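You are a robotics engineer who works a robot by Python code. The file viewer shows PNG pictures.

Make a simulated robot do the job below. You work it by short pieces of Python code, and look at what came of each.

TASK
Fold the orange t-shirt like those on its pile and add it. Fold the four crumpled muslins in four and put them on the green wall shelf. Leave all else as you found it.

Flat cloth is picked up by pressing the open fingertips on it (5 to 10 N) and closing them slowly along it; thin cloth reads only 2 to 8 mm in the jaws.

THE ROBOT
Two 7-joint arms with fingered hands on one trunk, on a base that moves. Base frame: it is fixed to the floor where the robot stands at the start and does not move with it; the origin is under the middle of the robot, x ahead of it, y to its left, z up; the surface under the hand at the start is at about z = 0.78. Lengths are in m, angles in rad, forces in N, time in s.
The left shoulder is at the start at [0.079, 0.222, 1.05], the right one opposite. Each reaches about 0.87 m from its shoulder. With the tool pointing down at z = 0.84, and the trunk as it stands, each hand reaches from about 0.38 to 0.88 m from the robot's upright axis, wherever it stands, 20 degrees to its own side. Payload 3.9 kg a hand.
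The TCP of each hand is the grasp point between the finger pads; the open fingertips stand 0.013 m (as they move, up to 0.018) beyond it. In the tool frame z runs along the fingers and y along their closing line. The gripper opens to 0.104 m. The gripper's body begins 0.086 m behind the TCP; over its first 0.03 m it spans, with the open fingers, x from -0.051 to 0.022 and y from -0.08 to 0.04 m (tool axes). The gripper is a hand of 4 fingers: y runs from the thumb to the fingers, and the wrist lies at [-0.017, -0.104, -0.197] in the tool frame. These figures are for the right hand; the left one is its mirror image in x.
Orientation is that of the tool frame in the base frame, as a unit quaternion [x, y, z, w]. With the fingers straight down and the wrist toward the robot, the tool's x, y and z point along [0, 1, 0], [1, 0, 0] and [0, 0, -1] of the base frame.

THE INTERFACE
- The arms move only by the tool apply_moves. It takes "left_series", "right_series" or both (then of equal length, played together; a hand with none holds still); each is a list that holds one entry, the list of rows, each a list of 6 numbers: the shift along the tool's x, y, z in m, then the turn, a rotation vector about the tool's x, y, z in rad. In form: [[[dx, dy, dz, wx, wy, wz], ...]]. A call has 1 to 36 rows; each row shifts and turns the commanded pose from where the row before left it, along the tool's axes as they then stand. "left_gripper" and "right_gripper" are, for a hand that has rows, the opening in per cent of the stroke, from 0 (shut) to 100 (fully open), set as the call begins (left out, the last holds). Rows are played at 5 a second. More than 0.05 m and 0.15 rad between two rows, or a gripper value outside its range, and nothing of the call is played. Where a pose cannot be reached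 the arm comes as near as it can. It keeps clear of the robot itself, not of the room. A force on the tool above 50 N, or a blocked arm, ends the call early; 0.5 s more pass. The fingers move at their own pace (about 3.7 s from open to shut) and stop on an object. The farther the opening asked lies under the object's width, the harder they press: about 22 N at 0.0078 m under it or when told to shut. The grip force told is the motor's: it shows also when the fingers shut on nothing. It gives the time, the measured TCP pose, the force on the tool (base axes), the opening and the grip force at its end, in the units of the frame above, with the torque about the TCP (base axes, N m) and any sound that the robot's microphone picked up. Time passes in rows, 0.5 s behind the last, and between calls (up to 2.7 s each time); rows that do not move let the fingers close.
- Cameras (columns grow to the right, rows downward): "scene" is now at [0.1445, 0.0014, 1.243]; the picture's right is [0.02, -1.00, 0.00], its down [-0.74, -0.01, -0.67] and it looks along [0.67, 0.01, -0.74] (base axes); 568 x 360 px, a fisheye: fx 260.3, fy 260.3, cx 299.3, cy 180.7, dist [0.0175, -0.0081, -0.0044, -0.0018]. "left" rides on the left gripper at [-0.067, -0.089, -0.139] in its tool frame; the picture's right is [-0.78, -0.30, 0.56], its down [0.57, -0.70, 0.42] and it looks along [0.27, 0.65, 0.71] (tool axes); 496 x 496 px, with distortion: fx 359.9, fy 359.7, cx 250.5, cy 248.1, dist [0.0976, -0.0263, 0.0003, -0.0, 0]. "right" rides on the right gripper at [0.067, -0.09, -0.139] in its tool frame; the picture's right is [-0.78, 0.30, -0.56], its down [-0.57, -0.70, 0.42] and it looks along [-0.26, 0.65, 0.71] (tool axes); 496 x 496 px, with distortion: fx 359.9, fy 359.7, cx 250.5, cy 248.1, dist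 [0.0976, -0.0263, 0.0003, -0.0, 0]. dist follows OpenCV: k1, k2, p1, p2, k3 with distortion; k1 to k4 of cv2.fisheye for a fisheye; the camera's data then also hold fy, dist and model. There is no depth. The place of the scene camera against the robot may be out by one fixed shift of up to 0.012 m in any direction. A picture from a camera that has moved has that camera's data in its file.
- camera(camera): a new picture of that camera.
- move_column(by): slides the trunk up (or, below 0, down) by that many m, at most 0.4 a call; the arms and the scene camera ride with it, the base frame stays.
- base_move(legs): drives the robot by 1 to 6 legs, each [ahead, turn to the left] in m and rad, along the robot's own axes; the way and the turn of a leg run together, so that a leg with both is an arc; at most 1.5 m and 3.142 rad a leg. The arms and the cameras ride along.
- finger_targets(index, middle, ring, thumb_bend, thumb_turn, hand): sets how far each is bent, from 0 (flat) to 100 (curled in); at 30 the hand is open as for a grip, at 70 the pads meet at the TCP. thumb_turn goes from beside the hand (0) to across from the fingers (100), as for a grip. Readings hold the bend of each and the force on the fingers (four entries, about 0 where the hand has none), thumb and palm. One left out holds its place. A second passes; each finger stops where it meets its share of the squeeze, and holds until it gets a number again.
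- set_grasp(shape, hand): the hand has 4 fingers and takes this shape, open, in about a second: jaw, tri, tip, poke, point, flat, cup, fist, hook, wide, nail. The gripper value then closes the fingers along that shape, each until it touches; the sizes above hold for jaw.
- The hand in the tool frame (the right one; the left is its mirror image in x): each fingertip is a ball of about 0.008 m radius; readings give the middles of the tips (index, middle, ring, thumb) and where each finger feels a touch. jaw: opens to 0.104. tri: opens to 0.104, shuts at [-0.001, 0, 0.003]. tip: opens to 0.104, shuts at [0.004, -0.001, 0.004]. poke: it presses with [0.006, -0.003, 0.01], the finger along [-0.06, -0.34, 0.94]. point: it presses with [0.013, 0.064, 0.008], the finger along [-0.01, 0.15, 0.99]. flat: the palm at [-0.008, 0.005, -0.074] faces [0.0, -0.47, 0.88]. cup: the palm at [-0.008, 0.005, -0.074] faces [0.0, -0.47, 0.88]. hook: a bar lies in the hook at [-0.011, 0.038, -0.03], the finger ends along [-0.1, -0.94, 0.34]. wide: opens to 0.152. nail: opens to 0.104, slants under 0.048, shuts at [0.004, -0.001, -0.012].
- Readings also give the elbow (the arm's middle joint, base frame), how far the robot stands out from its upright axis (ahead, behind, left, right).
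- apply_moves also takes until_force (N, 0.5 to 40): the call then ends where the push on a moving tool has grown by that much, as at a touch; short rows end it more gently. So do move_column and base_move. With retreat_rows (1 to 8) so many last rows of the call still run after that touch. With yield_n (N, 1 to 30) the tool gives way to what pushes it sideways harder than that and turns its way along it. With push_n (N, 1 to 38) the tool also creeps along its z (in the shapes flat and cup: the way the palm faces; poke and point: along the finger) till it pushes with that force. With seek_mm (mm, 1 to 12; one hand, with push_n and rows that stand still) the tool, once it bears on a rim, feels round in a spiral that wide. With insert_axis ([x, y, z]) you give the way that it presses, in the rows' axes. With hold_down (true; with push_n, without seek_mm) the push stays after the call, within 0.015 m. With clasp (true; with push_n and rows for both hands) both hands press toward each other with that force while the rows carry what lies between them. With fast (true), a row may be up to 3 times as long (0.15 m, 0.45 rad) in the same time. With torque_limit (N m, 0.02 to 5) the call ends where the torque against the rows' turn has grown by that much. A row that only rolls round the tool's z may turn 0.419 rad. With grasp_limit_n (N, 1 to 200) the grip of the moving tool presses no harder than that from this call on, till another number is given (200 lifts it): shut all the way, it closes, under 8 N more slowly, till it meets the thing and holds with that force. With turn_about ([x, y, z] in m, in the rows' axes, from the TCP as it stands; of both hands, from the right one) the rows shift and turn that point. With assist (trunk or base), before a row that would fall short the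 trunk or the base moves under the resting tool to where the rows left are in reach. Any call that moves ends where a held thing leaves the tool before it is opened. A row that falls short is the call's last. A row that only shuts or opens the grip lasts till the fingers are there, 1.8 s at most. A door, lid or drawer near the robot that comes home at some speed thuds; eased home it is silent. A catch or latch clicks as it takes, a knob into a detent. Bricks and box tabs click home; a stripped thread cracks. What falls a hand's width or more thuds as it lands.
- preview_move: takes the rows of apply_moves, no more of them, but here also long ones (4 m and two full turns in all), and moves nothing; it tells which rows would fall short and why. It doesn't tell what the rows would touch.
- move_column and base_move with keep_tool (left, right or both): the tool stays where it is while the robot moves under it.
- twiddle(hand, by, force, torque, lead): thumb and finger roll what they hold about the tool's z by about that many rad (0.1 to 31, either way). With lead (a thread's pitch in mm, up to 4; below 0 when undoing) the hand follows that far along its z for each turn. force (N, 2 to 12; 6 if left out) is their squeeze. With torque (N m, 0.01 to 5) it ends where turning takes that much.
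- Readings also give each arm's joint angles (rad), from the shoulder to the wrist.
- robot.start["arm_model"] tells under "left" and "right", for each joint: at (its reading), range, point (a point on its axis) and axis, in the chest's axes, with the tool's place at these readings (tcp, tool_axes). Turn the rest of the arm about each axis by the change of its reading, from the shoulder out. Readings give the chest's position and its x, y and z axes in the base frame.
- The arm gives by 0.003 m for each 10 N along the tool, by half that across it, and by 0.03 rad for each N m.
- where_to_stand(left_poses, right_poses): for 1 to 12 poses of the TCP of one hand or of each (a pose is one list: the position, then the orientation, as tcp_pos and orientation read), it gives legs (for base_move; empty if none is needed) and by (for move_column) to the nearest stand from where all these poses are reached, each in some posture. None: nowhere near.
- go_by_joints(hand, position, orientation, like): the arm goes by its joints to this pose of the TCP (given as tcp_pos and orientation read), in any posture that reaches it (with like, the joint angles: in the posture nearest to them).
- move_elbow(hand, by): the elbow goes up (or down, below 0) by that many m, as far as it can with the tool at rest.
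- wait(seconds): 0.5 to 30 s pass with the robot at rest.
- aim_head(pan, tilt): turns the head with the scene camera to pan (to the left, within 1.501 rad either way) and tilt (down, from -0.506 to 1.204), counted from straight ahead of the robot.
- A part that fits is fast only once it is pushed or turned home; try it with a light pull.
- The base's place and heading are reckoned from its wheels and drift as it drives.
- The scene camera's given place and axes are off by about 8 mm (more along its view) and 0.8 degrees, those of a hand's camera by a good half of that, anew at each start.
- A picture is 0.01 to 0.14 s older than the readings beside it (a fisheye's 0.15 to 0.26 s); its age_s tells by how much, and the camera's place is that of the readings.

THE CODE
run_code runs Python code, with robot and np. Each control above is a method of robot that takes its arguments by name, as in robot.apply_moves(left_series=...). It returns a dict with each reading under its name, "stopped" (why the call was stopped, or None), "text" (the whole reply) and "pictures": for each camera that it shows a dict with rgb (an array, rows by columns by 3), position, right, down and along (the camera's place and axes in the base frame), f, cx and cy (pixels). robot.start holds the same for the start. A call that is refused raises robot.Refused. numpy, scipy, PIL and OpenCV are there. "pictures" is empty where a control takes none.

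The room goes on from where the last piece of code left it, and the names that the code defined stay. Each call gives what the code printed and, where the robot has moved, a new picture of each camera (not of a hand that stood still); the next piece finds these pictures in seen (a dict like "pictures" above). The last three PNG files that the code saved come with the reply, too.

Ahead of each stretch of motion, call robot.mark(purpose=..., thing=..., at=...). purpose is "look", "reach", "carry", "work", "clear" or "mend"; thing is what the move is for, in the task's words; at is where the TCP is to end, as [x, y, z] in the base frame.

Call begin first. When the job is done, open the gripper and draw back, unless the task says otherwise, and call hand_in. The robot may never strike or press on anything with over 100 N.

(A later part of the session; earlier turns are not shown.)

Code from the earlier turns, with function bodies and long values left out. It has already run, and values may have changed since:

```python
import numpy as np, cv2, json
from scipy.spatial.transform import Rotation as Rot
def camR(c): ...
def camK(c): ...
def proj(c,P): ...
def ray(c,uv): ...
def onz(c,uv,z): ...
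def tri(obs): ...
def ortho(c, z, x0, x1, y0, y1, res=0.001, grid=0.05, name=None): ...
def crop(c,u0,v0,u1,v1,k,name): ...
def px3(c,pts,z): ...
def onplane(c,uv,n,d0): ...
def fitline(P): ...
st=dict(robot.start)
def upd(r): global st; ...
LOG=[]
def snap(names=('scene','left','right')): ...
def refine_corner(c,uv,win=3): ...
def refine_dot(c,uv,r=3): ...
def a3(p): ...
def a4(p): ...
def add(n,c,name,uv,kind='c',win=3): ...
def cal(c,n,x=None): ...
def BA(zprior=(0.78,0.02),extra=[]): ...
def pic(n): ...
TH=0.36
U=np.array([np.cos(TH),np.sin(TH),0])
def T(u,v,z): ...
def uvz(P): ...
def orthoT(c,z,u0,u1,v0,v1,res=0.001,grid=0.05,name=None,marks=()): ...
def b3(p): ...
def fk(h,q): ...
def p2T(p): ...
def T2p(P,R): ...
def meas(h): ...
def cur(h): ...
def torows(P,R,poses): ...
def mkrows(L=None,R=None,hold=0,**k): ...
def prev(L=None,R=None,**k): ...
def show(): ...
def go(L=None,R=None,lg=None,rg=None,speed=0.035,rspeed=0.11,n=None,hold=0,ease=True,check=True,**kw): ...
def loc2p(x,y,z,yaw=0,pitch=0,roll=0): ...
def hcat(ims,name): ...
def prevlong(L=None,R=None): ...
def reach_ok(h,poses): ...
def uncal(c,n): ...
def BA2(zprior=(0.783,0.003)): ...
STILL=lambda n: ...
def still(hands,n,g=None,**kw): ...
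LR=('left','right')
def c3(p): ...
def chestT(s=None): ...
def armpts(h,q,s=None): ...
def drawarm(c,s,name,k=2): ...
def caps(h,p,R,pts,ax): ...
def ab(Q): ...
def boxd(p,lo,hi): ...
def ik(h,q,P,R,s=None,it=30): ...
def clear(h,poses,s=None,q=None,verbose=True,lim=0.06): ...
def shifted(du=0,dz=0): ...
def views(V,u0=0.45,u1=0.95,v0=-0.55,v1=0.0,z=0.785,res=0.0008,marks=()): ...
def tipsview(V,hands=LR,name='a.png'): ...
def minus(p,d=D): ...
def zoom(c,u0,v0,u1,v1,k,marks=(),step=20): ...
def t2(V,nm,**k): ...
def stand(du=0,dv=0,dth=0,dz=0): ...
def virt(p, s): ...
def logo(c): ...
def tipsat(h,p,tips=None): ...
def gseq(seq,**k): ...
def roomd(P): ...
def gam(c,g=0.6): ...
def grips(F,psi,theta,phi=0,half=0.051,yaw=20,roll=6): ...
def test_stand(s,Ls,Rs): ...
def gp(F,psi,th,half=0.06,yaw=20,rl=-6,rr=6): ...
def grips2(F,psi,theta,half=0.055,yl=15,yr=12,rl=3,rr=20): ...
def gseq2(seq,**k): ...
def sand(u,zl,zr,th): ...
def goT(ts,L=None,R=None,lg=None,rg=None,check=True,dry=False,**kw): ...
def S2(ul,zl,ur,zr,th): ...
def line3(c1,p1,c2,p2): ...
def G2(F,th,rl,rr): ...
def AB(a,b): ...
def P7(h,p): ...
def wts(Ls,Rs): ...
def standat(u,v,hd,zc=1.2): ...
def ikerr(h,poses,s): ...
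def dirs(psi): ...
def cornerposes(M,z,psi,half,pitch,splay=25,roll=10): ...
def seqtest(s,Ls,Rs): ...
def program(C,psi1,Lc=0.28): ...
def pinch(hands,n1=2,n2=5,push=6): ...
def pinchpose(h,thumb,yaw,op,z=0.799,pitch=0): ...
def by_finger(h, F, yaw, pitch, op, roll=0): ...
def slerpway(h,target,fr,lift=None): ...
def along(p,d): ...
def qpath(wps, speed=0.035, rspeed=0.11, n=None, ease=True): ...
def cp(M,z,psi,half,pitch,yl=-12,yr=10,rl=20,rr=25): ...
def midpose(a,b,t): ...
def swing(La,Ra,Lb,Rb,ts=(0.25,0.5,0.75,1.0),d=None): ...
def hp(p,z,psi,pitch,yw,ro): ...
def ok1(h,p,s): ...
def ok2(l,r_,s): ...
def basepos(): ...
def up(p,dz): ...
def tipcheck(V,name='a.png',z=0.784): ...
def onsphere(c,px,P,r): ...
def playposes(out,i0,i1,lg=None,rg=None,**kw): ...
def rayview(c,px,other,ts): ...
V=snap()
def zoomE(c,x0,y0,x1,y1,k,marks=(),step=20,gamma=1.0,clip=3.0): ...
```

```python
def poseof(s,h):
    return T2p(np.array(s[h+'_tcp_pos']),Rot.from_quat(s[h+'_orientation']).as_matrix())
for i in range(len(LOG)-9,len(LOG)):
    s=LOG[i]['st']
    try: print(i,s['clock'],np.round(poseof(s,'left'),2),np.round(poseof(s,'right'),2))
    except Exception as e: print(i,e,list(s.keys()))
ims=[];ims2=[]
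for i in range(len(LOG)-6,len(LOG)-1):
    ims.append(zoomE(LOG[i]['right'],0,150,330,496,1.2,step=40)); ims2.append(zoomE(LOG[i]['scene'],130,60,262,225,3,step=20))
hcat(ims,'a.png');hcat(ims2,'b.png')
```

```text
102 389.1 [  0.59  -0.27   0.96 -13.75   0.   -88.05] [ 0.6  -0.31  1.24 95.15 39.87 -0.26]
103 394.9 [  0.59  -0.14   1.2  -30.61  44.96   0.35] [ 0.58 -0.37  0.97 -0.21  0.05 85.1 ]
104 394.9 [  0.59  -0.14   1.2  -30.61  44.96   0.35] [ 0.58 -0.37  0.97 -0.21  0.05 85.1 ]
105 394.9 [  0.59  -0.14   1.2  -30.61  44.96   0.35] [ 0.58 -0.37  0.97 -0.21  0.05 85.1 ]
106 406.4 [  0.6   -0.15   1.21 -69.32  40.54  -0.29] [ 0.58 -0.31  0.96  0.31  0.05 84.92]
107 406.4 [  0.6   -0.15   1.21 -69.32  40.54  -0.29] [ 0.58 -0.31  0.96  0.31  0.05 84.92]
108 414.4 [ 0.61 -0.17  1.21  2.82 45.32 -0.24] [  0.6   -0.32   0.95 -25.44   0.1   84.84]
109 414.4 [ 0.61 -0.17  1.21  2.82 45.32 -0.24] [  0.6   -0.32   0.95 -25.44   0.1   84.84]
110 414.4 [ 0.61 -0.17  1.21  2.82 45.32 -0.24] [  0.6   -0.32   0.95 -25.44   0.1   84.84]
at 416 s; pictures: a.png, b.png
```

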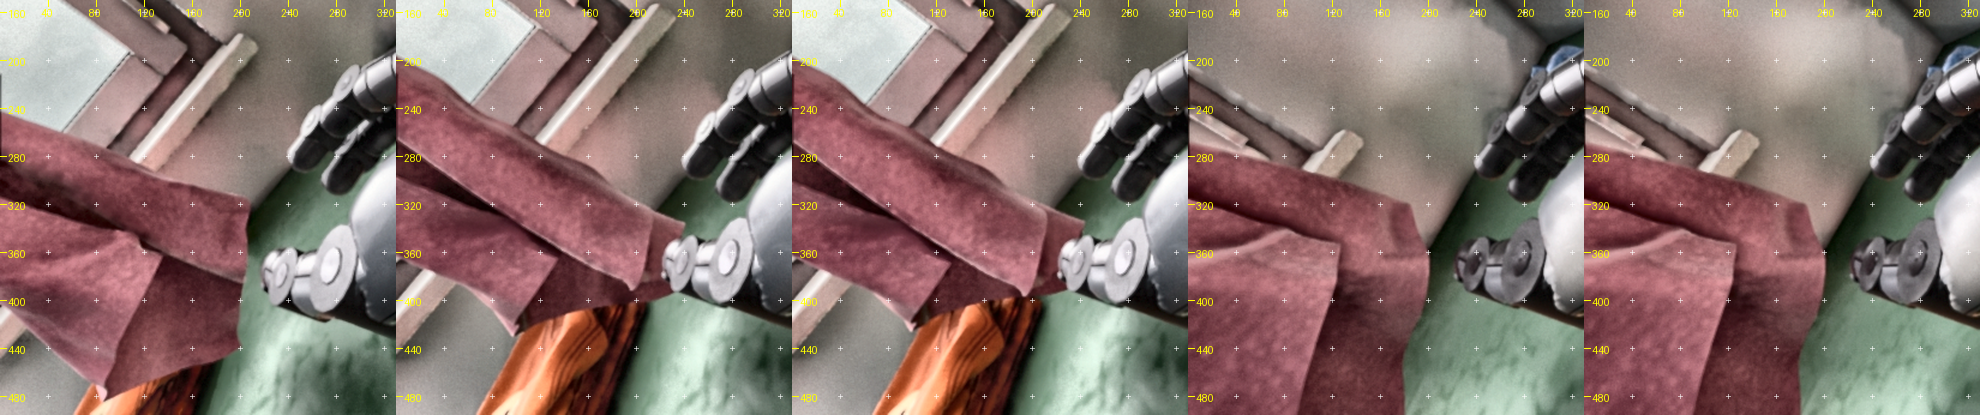

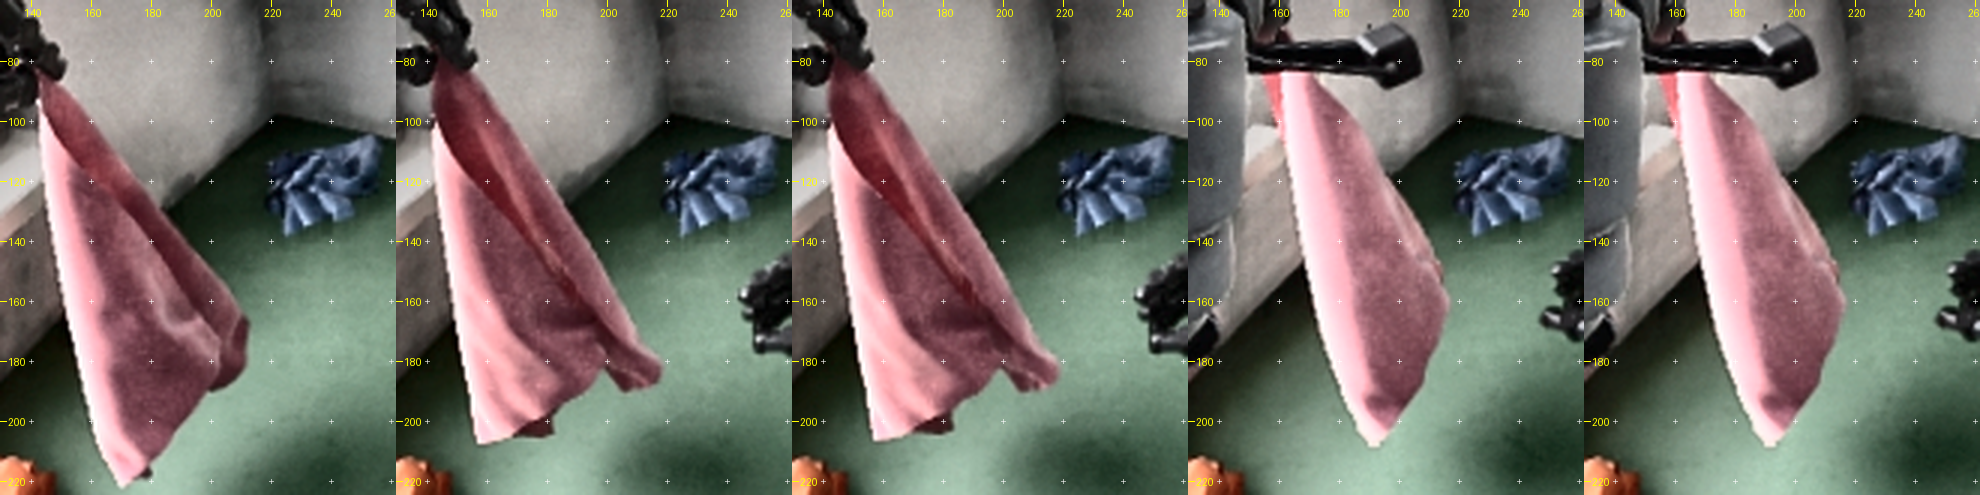

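```python
hcat([zoomE(LOG[105]['right'],0,220,300,496,3,step=20),zoomE(LOG[105]['scene'],130,70,230,230,5.2,step=10)],'a.png')
hcat([zoomE(LOG[107]['right'],0,190,300,466,3,step=20),zoomE(LOG[107]['scene'],130,60,230,220,5.2,step=10)],'b.png')
hcat([zoomE(LOG[i]['left'],150,250,496,496,2.2,step=40) for i in (105,107)],'c.png')
```

```text
at 416 s; pictures: a.png, b.png, c.png
```

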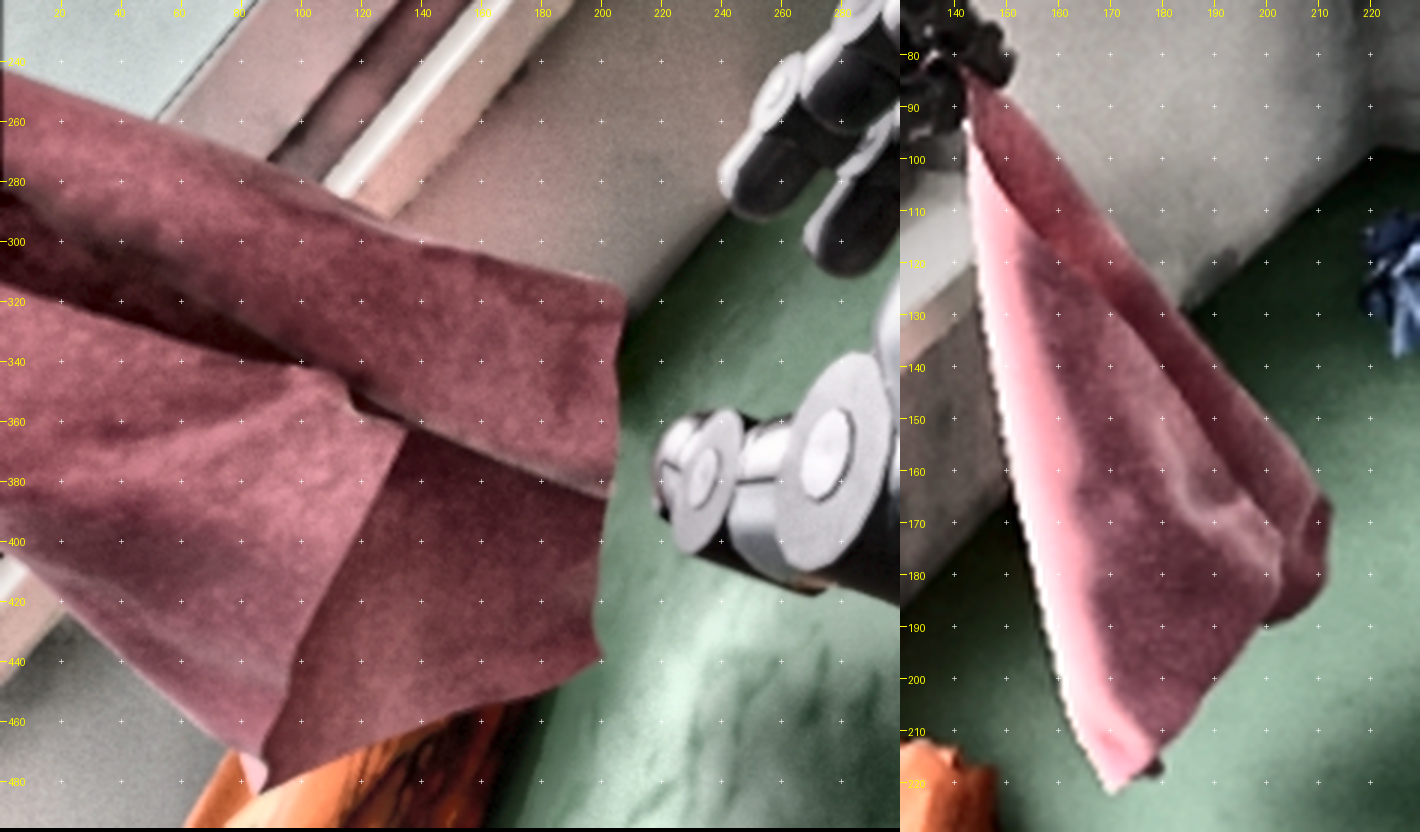

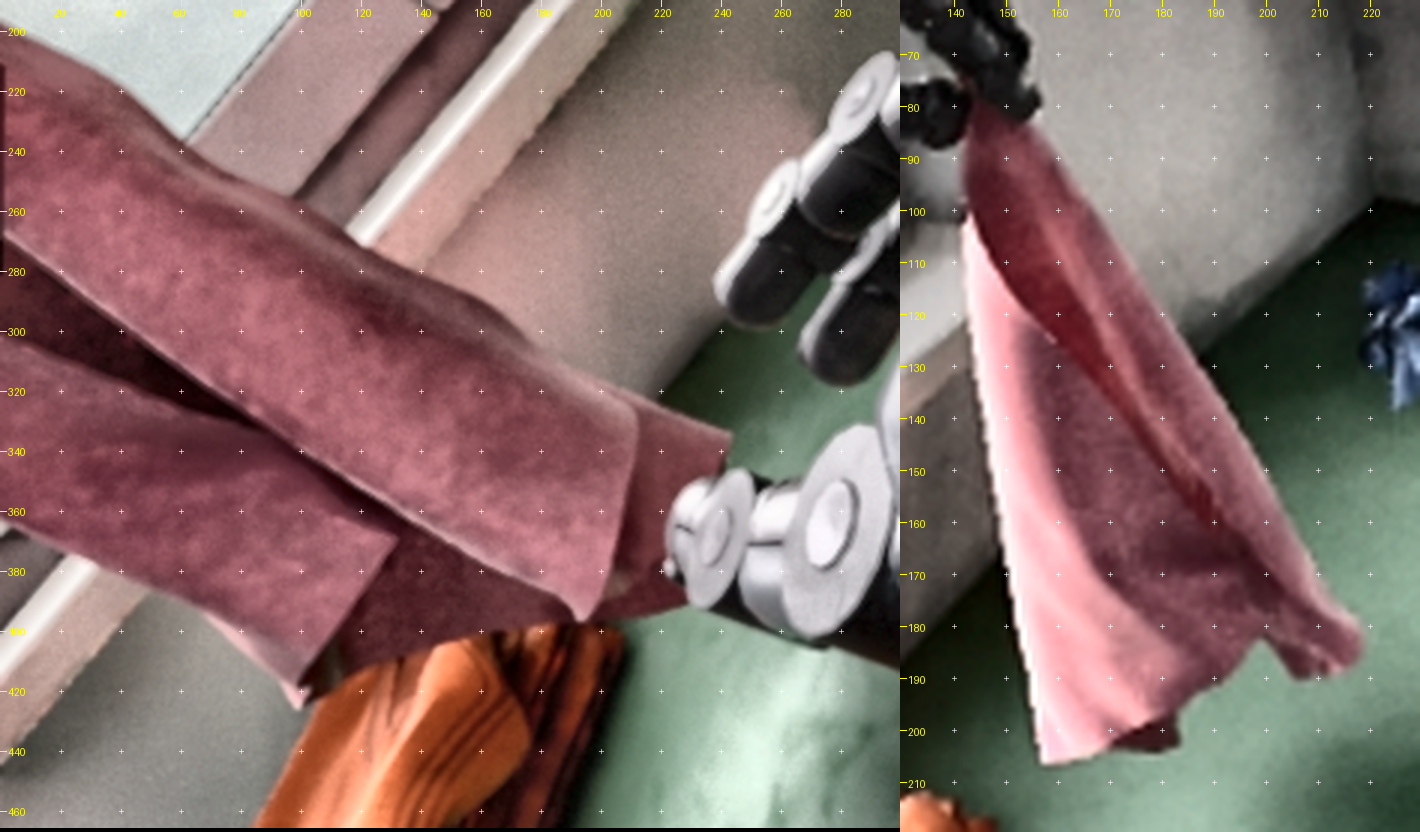

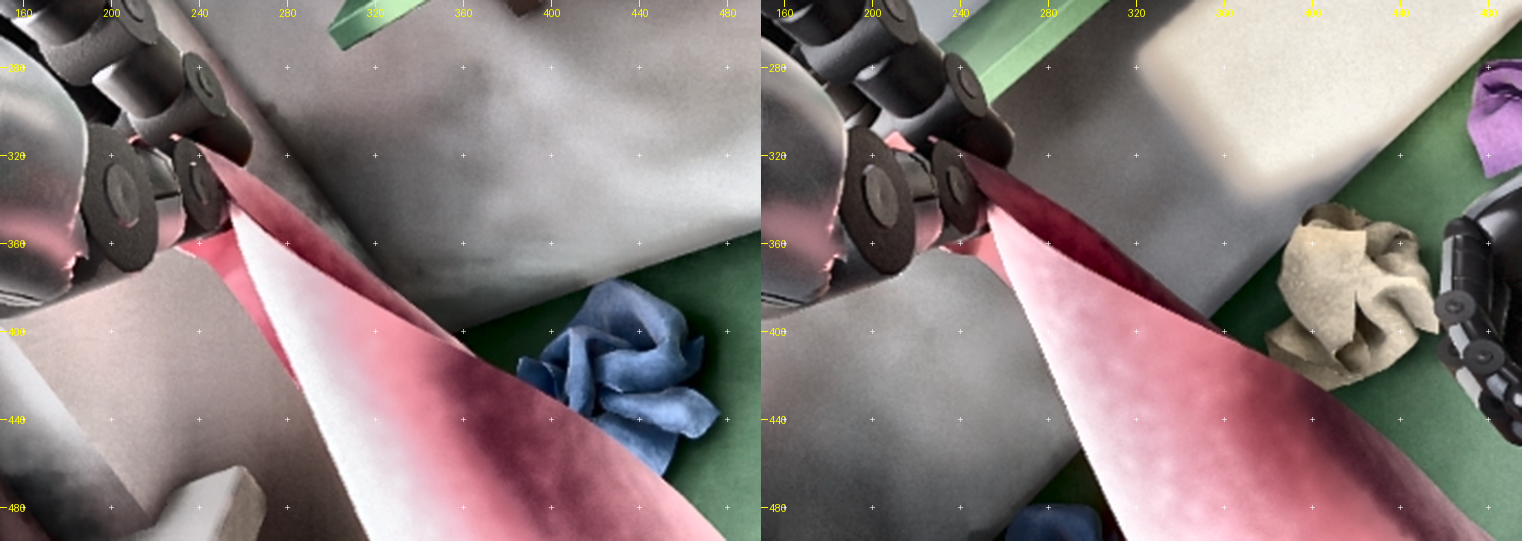

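```python
def tt(V,nm,**k):
    Q=t2(V,nm,**k); G=poseof(V['st'],'left')[:3]; print('     dist from grip %.3f'%np.linalg.norm(Q-G)); return Q
W=LOG[105]
a=tt(W,'A',right=(135,363),scene=(203,175))
b=tt(W,'nearfold',right=(87,483),scene=(170,222))
c=tt(W,'C?',right=(200,438),scene=(180,218))
d=tt(W,'B?',right=(203,385),scene=(201,189))
d=tt(W,'B?',right=(203,385),scene=(209,184))
e=tt(W,'far',right=(208,318),scene=(212,168))
W=LOG[107]
a=tt(W,'A',right=(132,369),scene=(199,182))
b=tt(W,'nearfold',right=(100,425),scene=(157,206))
d=tt(W,'B?',right=(195,396),scene=(206,190))
d=tt(W,'B?',right=(195,396),scene=(215,188))
e=tt(W,'far',right=(212,328),scene=(218,181))
e=tt(W,'far2',right=(243,335),scene=(218,181))
e=tt(W,'far2',right=(243,335),scene=(183,202))
e=tt(W,'far3',right=(230,391),scene=(183,202))
```

```text
Traceback (most recent call last):
  File "code196", line 5, in <module>
    a=tt(W,'A',right=(135,363),scene=(203,175))
  File "code196", line 3, in tt
    Q=t2(V,nm,**k); G=poseof(V['st'],'left')[:3]; print('     dist from grip %.3f'%np.linalg.norm(Q-G)); return Q
  File "code52", line 2, in t2
    P,e=tri([(V[n],np.array(p,float)) for n,p in k.items()]); print(nm,np.round(uvz(P),4),[list(x) for x in e]); return uvz(P)
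                                                                                ~~~^^^
  File "code11", line 11, in uvz
    return np.stack([P@U,P@W,P[...,2]],-1)
                         ~^~
ValueError: matmul: Input operand 1 does not have enough dimensions (has 0, gufunc core with signature (n?,k),(k,m?)->(n?,m?) requires 1)
at 416 s; pictures: none, as the robot has not moved
```

```python
print(U); W=np.array([-np.sin(TH),np.cos(TH),0.0]); print(cur('left'))
X=LOG[105]
_=tt(X,'A',right=(135,363),scene=(203,175))
_=tt(X,'nearfold',right=(87,483),scene=(170,222))
_=tt(X,'C?',right=(200,438),scene=(180,218))
_=tt(X,'B?',right=(203,385),scene=(201,189))
_=tt(X,'B?',right=(203,385),scene=(209,184))
_=tt(X,'far',right=(208,318),scene=(212,168))
X=LOG[107]
_=tt(X,'A',right=(132,369),scene=(199,182))
_=tt(X,'nearfold',right=(100,425),scene=(157,206))
_=tt(X,'B?',right=(195,396),scene=(206,190))
_=tt(X,'B?',right=(195,396),scene=(215,188))
_=tt(X,'far',right=(212,328),scene=(218,181))
_=tt(X,'far2',right=(243,335),scene=(218,181))
_=tt(X,'far2',right=(243,335),scene=(183,202))
_=tt(X,'far3',right=(230,391),scene=(183,202))
```

```text
[0.9359 0.3523 0.    ]
[ 0.6141 -0.17    1.2139  2.8171 45.3192 -0.2406]
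A [ 0.586  -0.1949  0.9593] [[np.float64(0.4), np.float64(2.5)], [np.float64(-0.2), np.float64(-0.9)]]
     dist from grip 0.246
nearfold [ 0.5116 -0.0926  0.9141] [[np.float64(-0.0), np.float64(-0.2)], [np.float64(0.0), np.float64(0.1)]]
     dist from grip 0.301
C? [ 0.5907 -0.0863  0.8149] [[np.float64(0.0), np.float64(0.1)], [np.float64(-0.0), np.float64(-0.1)]]
     dist from grip 0.388
B? [ 0.6121 -0.1713  0.8814] [[np.float64(-0.3), np.float64(-0.9)], [np.float64(0.1), np.float64(0.3)]]
     dist from grip 0.320
B? [ 0.6042 -0.1971  0.8964] [[np.float64(-1.1), np.float64(-3.9)], [np.float64(0.5), np.float64(1.3)]]
     dist from grip 0.308
far [ 0.6465 -0.2142  0.9208] [[np.float64(1.4), np.float64(6.6)], [np.float64(-0.4), np.float64(-2.5)]]
     dist from grip 0.293
A [ 0.5643 -0.1842  0.9629] [[np.float64(0.4), np.float64(3.3)], [np.float64(-0.2), np.float64(-1.0)]]
     dist from grip 0.248
nearfold [ 0.5486 -0.0692  0.9328] [[np.float64(-0.5), np.float64(-2.8)], [np.float64(0.4), np.float64(1.0)]]
     dist from grip 0.289
B? [ 0.5726 -0.1901  0.9145] [[np.float64(-0.9), np.float64(-3.2)], [np.float64(0.3), np.float64(0.9)]]
     dist from grip 0.295
B? [ 0.5637 -0.2137  0.9251] [[np.float64(-0.5), np.float64(-1.3)], [np.float64(0.1), np.float64(0.4)]]
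     dist from grip 0.290
far [ 0.5961 -0.2246  0.9307] [[np.float64(2.9), np.float64(17.7)], [np.float64(-0.8), np.float64(-5.2)]]
     dist from grip 0.285
far2 [ 0.6126 -0.2216  0.9053] [[np.float64(2.0), np.float64(9.7)], [np.float64(-0.6), np.float64(-2.9)]]
     dist from grip 0.309
far2 [ 0.6677 -0.1004  0.8257] [[np.float64(3.3), np.float64(22.6)], [np.float64(-1.5), np.float64(-8.9)]]
     dist from grip 0.389
far3 [ 0.6229 -0.1063  0.8362] [[np.float64(-0.5), np.float64(-1.3)], [np.float64(0.2), np.float64(0.5)]]
     dist from grip 0.372
at 416 s; pictures: none, as the robot has not moved
```

```python
for i in range(97,104):
    s=LOG[i]['st']; print(i,s['clock'],np.round(poseof(s,'left'),2),np.round(poseof(s,'right'),2),s['left_opening'],s['right_opening'])
hcat([zoomE(LOG[i]['left'],100,150,496,496,1.6,step=40) for i in (100,101,102)],'a.png')
hcat([zoomE(LOG[i]['left'],170,270,330,420,4,step=20) for i in (103,107,110)],'b.png')
hcat([zoomE(LOG[i]['scene'],110,50,200,130,7,step=10) for i in (103,107)],'c.png')
```

```text
97 374.1 [  0.55  -0.1    0.97 -71.75  57.96  -0.03] [ 0.6  -0.36  1.16  0.19 44.73 -0.29] 0.0347 0.0004
98 374.1 [  0.55  -0.1    0.97 -71.75  57.96  -0.03] [ 0.6  -0.36  1.16  0.19 44.73 -0.29] 0.0347 0.0004
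99 382.0 [  0.59  -0.14   0.96  -5.21   0.09 -85.04] [ 0.6  -0.31  1.24 95.15 39.87 -0.26] 0.0347 0.0006
100 382.0 [  0.59  -0.14   0.96  -5.21   0.09 -85.04] [ 0.6  -0.31  1.24 95.15 39.87 -0.26] 0.0347 0.0006
101 385.9 [  0.58  -0.27   0.96 -13.74  -0.12 -88.16] [ 0.6  -0.31  1.24 95.15 39.87 -0.26] 0.0319 0.0006
102 389.1 [  0.59  -0.27   0.96 -13.75   0.   -88.05] [ 0.6  -0.31  1.24 95.15 39.87 -0.26] 0.0 0.0006
103 394.9 [  0.59  -0.14   1.2  -30.61  44.96   0.35] [ 0.58 -0.37  0.97 -0.21  0.05 85.1 ] 0.0 0.0357
at 416 s; pictures: a.png, b.png, c.png
```

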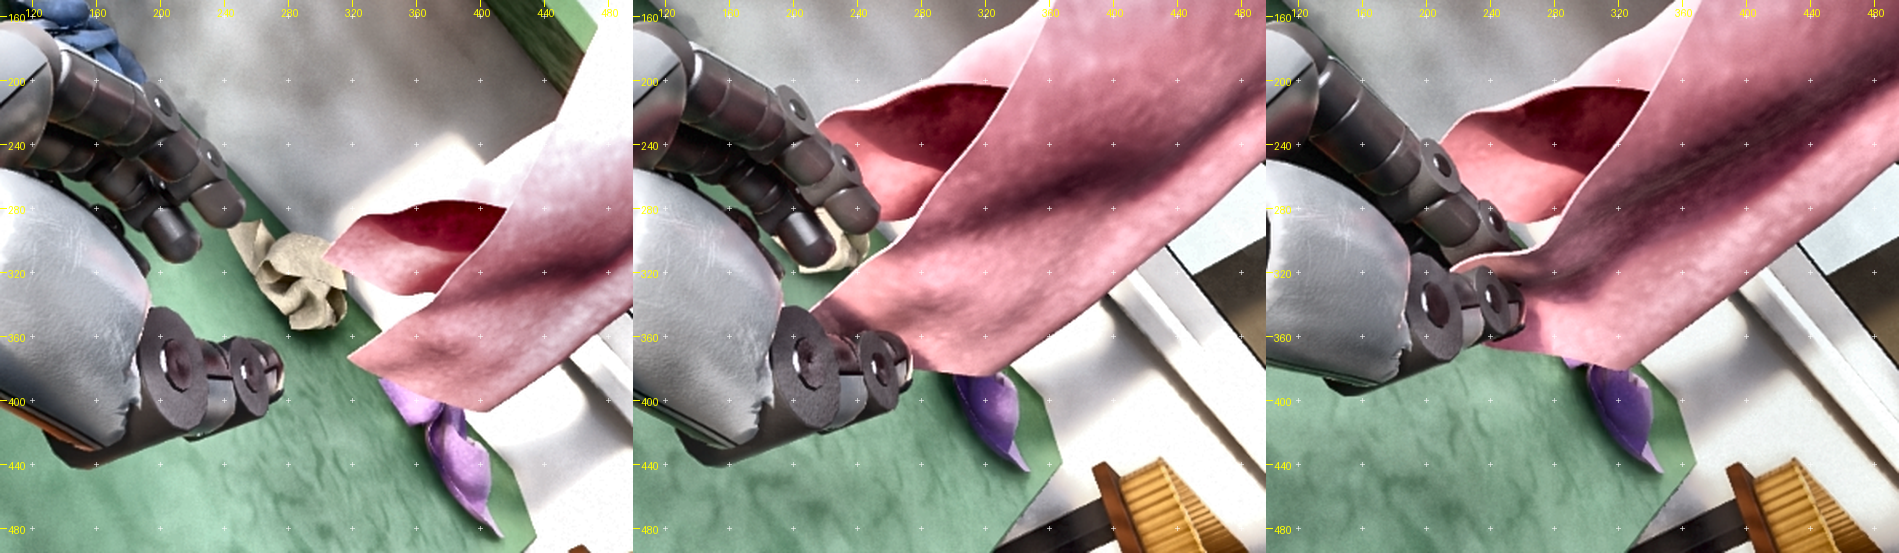

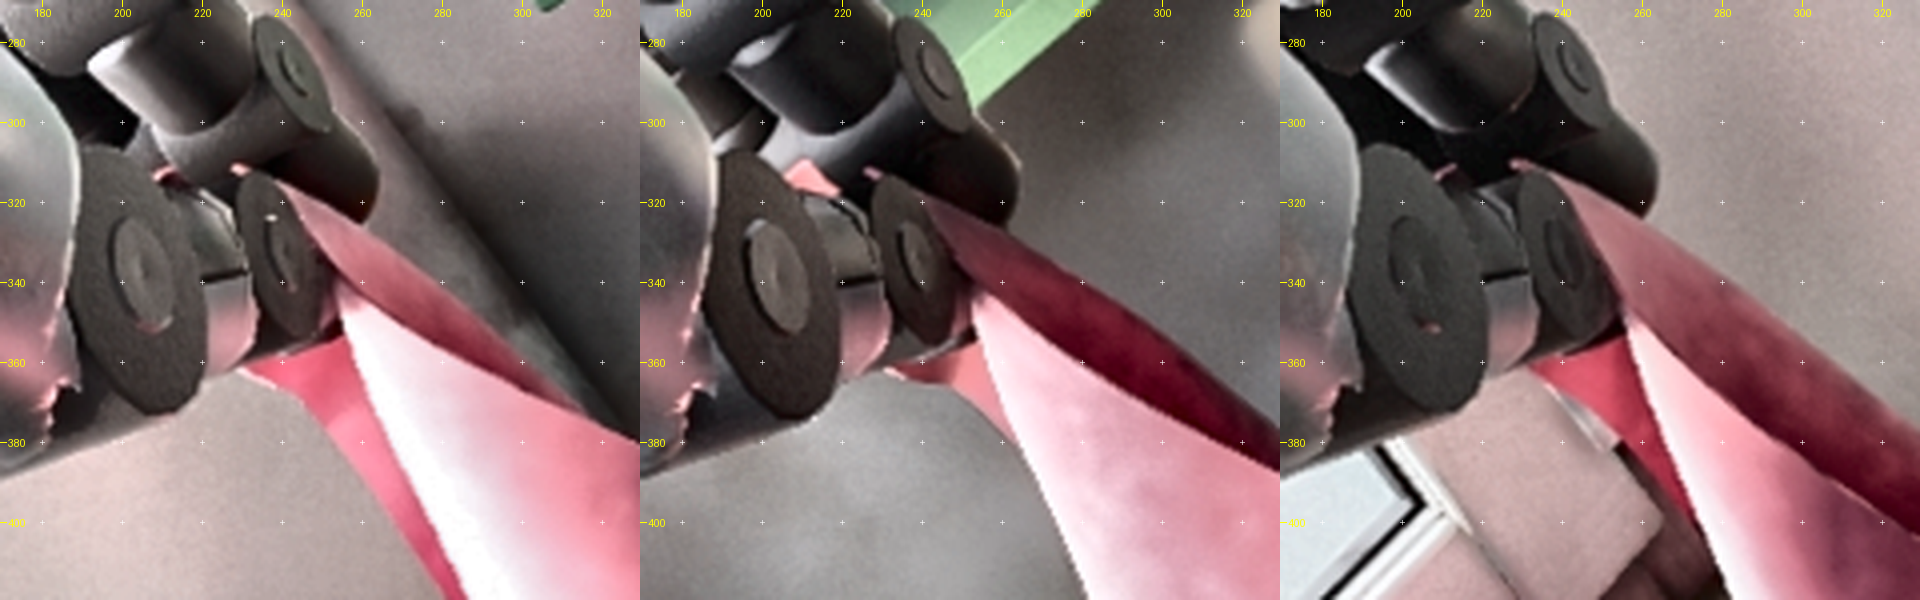

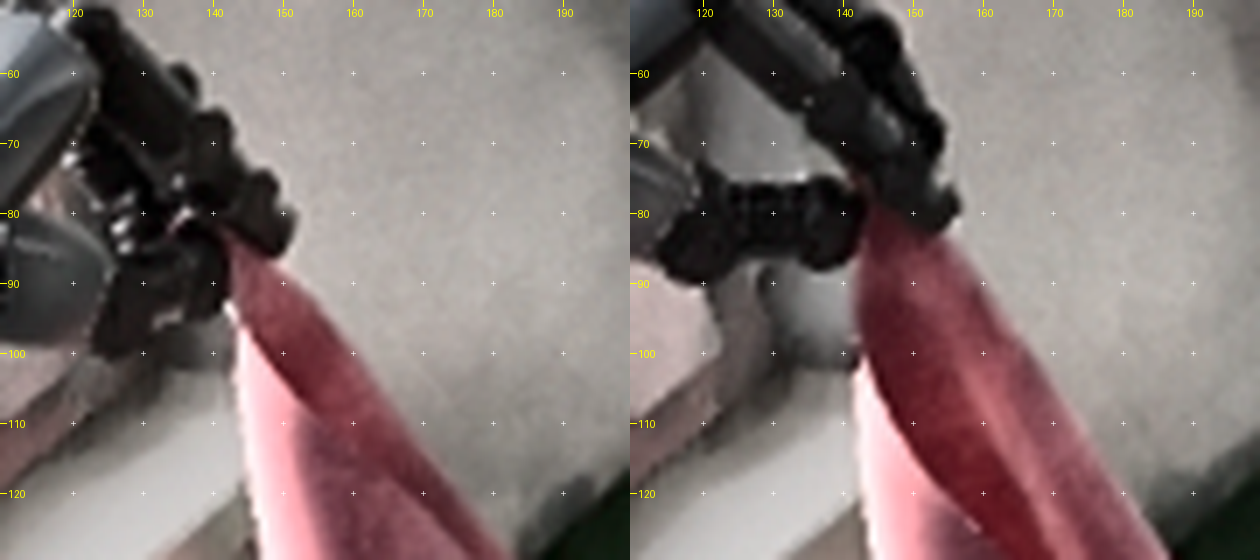

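```python
for ly,ry in((-35,20),(-40,15),(-45,10),(-30,25)):
    Lp=[0.59,-0.14,1.214,ly,45,0]
    f,n=dirs(ry); A0=np.array([0.58,-0.19])
    Rs=list(A0-0.06*n-0.008*f)+[0.972,ry,0,85]; Rg=list(A0+0.018*n-0.008*f)+[0.972,ry,0,85]
    print(ly,ry); o=prev(L=[Lp,Lp],R=[Rs,Rg]); clear('right',o['right'])
```

```text
-35 20
13 rows: ['left hand would fall short: row 3, 4, 5 (row 3: joint 1, 4 at its end (1 is at the shoulder); short by 0.009 m and 0.122 rad; another posture of the arm reaches the last pose; with assist the robot looks for a place from which the rows are in reach)']
right ikerr 0.000 {}
-40 15
13 rows: ['left hand would fall short: row 3, 4 (row 3: joint 1, 4 at its end (1 is at the shoulder); short by 0.009 m and 0.14 rad; another posture of the arm reaches the last pose; with assist the robot looks for a place from which the rows are in reach)']
right ikerr 0.000 {}
-45 10
14 rows: ['left hand would fall short: row 3, 4 (row 3: joint 1, 4 at its end (1 is at the shoulder); short by 0.008 m and 0.14 rad; another posture of the arm reaches the last pose; with assist the robot looks for a place from which the rows are in reach)']
right ikerr 0.000 {}
-30 25
14 rows: ['left hand would fall short: row 3, 4, 5, 6, 7, 9 (row 3: joint 1, 4 at its end (1 is at the shoulder); short by 0.007 m and 0.087 rad; another posture of the arm reaches the last pose; with assist the robot looks for a place from which the rows are in reach)']
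right ikerr 0.000 {}
at 416 s; pictures: scene
```

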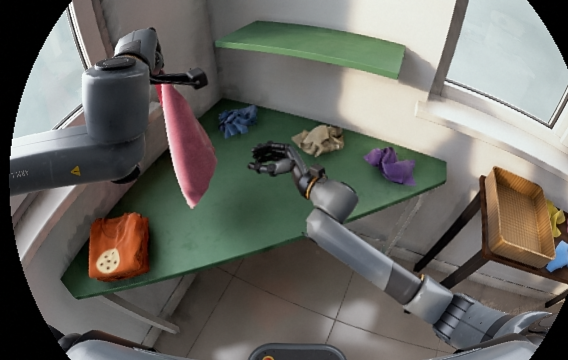

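```python
ly,ry=-35,20
Lp=[0.615,-0.165,1.21,ly,45,0]
f,n=dirs(ry); A0=np.array([0.605,-0.215])
Rs=list(A0-0.075*n-0.008*f)+[0.968,ry,0,85]; Rg=list(A0+0.018*n-0.008*f)+[0.968,ry,0,85]
o=prev(L=[Lp,Lp],R=[Rs,Rg]); clear('right',o['right']); print(Rs)
```

```text
14 rows: ['every row is in reach']
right ikerr 0.000 {}
[np.float64(0.6231339697831378), np.float64(-0.2882131077055485), 0.968, 20, 0, 85]
at 416 s; pictures: scene
```

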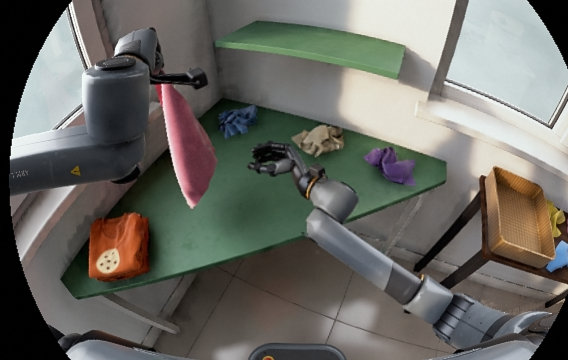

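```python
robot.mark(purpose='reach',thing='pink muslin',at=list(T(*Rg[:3])))
Rs=list(A0-0.085*n-0.012*f)+[0.968,ry,0,85]
go(L=[Lp],R=[Rs],rg=32,rspeed=0.08,hold=3)
V=snap(); show()
hcat([zoomE(V['right'],0,200,330,496,3,step=20),zoomE(V['scene'],130,70,260,230,5.2,step=10)],'a.png')
```

```text
left [  0.6157  -0.1641   1.2103 -34.6354  44.8098  -0.1103] F [0.5, 0.1, 0.2] open 0.0 grip 22.3 ff [0.1, 0.0, 0.1, 0.0, 0.0, 0.1] elb [0.229 0.239 1.243] q [-0.864, 1.618, 0.831, 2.398, 0.253, -0.391, 1.459]
right [ 0.6231 -0.2976  0.9688 20.2068  0.2331 85.205 ] F [-0.2, -0.1, -0.4] open 0.0319 grip 0.1 ff [0.0, 0.0, 0.1, 0.0, 0.1, 0.0] elb [ 0.272 -0.569  1.097] q [1.183, 0.328, -1.677, 0.75, 0.344, 1.033, 2.471]
clock 418.8 chest [0.1, -0.2034, 1.1986] base [0.1006, -0.2045, -0.006]
at 419 s; pictures: scene, right, left, a.png
```

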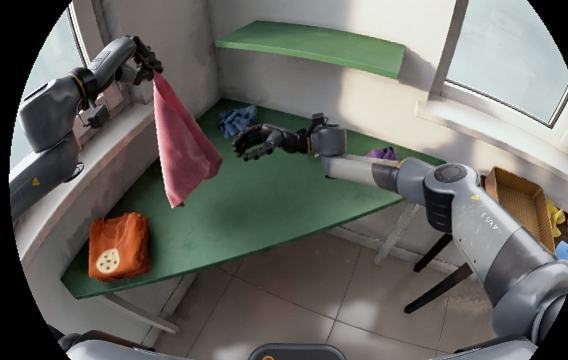

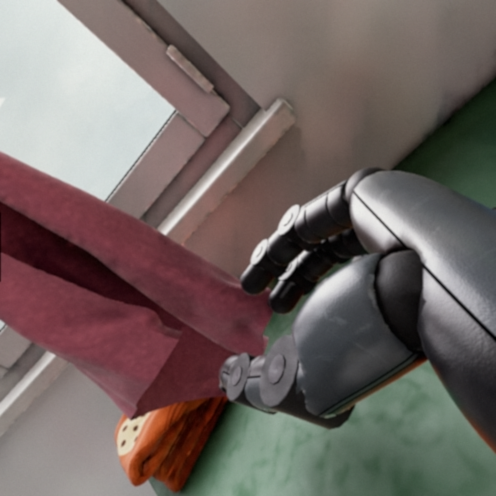

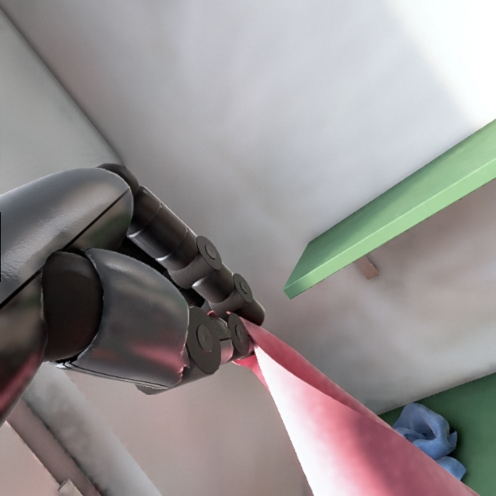

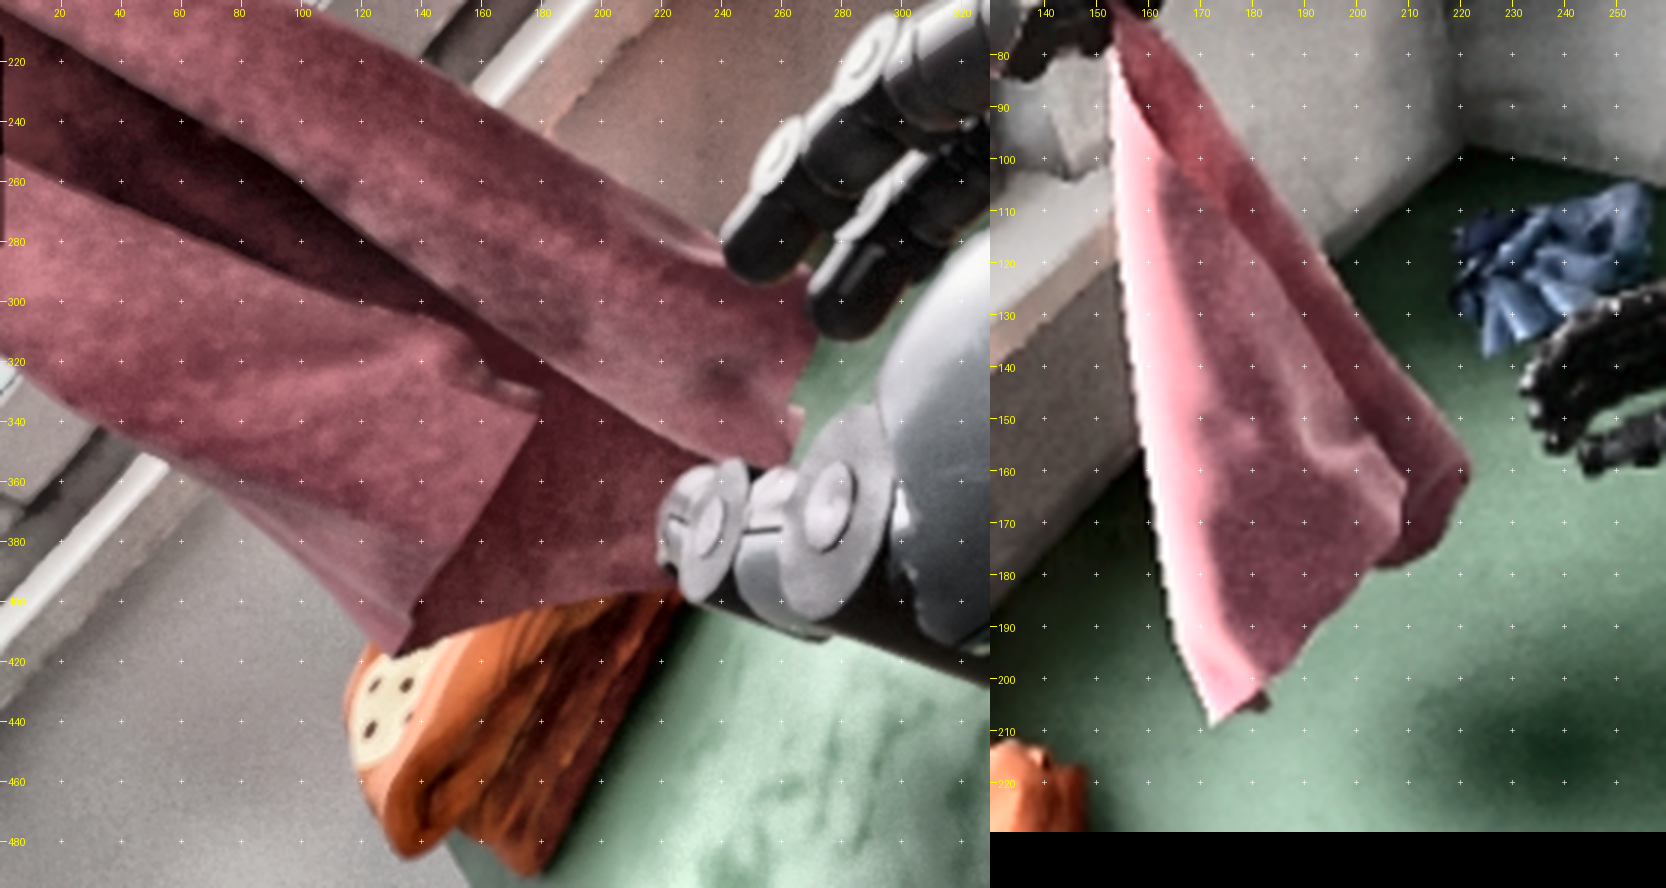

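```python
V=snap()
hcat([zoomE(V['right'],60,240,300,440,4,step=20),zoomE(V['scene'],160,120,260,215,8,step=10)],'a.png')
def intool(h,Q,p=None):
    P_,R_=p2T(cur(h) if p is None else p); return np.round(R_.T@(T(*Q)-P_),4)
for nm,r_,s_ in(('A',(181,335),(210,163.5)),('kink',(150,308),(202,154)),('nearfold',(131,419),(172,209)),('pleat',(262,355),(206,179)),('far',(272,295),(222,160))):
    Q=tt(V,nm,right=r_,scene=s_); print('      tool',intool('right',Q))
print(st['right_fingertips'])
for i,tp in enumerate(tipsat('right',cur('right'))): print(np.round(tp,3),np.round(proj(V['scene'],T(*tp)),1),np.round(proj(V['right'],T(*tp)),1))
```

```text
A [ 0.6045 -0.2165  0.9713] [[np.float64(0.7), np.float64(3.3)], [np.float64(-0.4), np.float64(-0.9)]]
     dist from grip 0.245
      tool [0.0094 0.0105 0.082 ]
kink [ 0.61   -0.2055  0.9986] [[np.float64(0.1), np.float64(0.4)], [np.float64(-0.1), np.float64(-0.1)]]
     dist from grip 0.216
      tool [0.0372 0.0196 0.0881]
nearfold [ 0.5331 -0.1054  0.9319] [[np.float64(0.1), np.float64(0.9)], [np.float64(-0.2), np.float64(-0.2)]]
     dist from grip 0.296
      tool [-0.0191 -0.0183  0.2138]
pleat [ 0.6309 -0.1902  0.8947] [[np.float64(0.1), np.float64(0.6)], [np.float64(-0.1), np.float64(-0.2)]]
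     dist from grip 0.317
      tool [-0.0658  0.0441  0.1039]
far [ 0.6544 -0.2427  0.9347] [[np.float64(3.3), np.float64(12.2)], [np.float64(-1.3), np.float64(-3.2)]]
     dist from grip 0.289
      tool [-0.0308  0.0482  0.0434]
[[0.0084, 0.0239, 0.0038], [-0.0112, 0.0234, 0.0042], [-0.0319, 0.0253, 0.0016], [-0.0003, -0.0248, 0.0022]]
[ 0.644 -0.285  0.977] [234.7 143. ] [253.4 283.3]
[ 0.644 -0.286  0.957] [236.5 148.7] [279.6 303.3]
[ 0.647 -0.29   0.937] [238.8 153.4] [310.4 318.7]
[ 0.599 -0.304  0.968] [246.4 155.8] [238.7 373.4]
at 421 s; pictures: a.png
```

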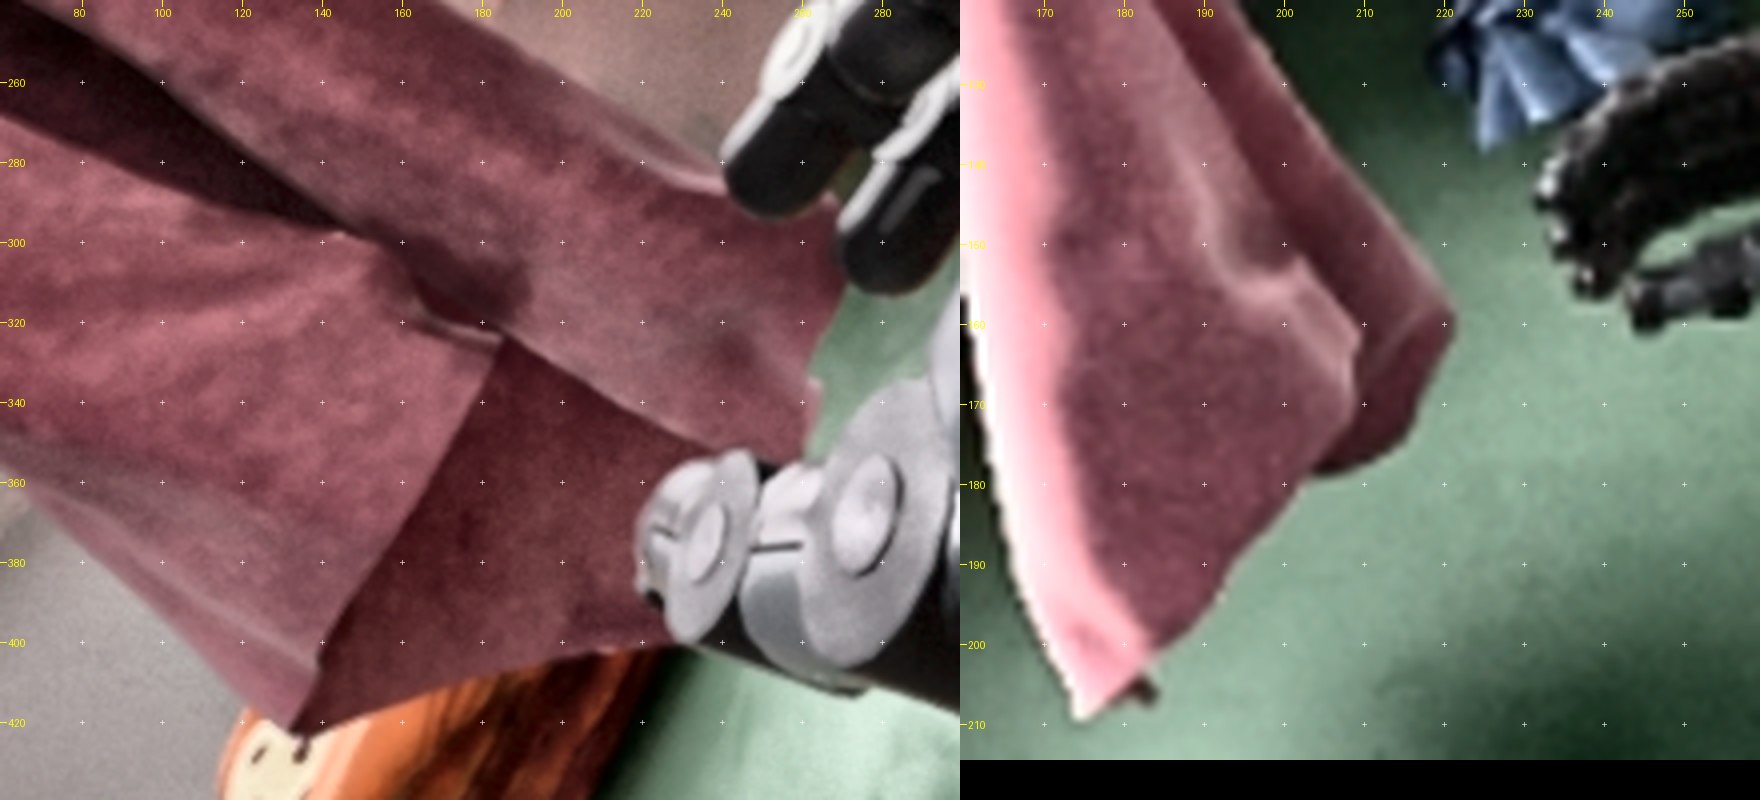

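```python
V=snap()
Q=tt(V,'A',right=(185,323),scene=(209.5,161.5)); print(intool('right',Q))
p1=along(cur('right'),[0.016,0.009,0.072])
go(R=[p1],speed=0.022)
V=snap(); show()
hcat([zoomE(V['right'],100,220,340,420,4,step=20),zoomE(V['scene'],160,120,260,215,8,step=10)],'a.png')
```

```text
A [ 0.6117 -0.216   0.9727] [[np.float64(1.1), np.float64(4.8)], [np.float64(-0.6), np.float64(-1.3)]]
     dist from grip 0.243
[0.0105 0.0175 0.0799]
left [  0.6157  -0.1641   1.2103 -34.6354  44.8098  -0.1103] F [0.6, 0.1, 0.4] open 0.0 grip 22.0 ff [0.1, 0.1, 0.1, 0.0, 0.0, 0.1] elb [0.23  0.238 1.243] q [-0.862, 1.618, 0.831, 2.4, 0.253, -0.391, 1.459]
right [ 0.6055 -0.2258  0.9785 20.0243  0.2069 85.2786] F [-0.5, -0.3, -0.2] open 0.0319 grip 0.1 ff [0.0, 0.0, 0.0, 0.0, 0.0, 0.1] elb [ 0.271 -0.571  1.097] q [1.175, 0.335, -1.607, 0.979, 0.316, 0.808, 2.435]
clock 422.8 chest [0.1001, -0.2033, 1.1986] base [0.1006, -0.2045, -0.006]
at 423 s; pictures: scene, right, a.png
```

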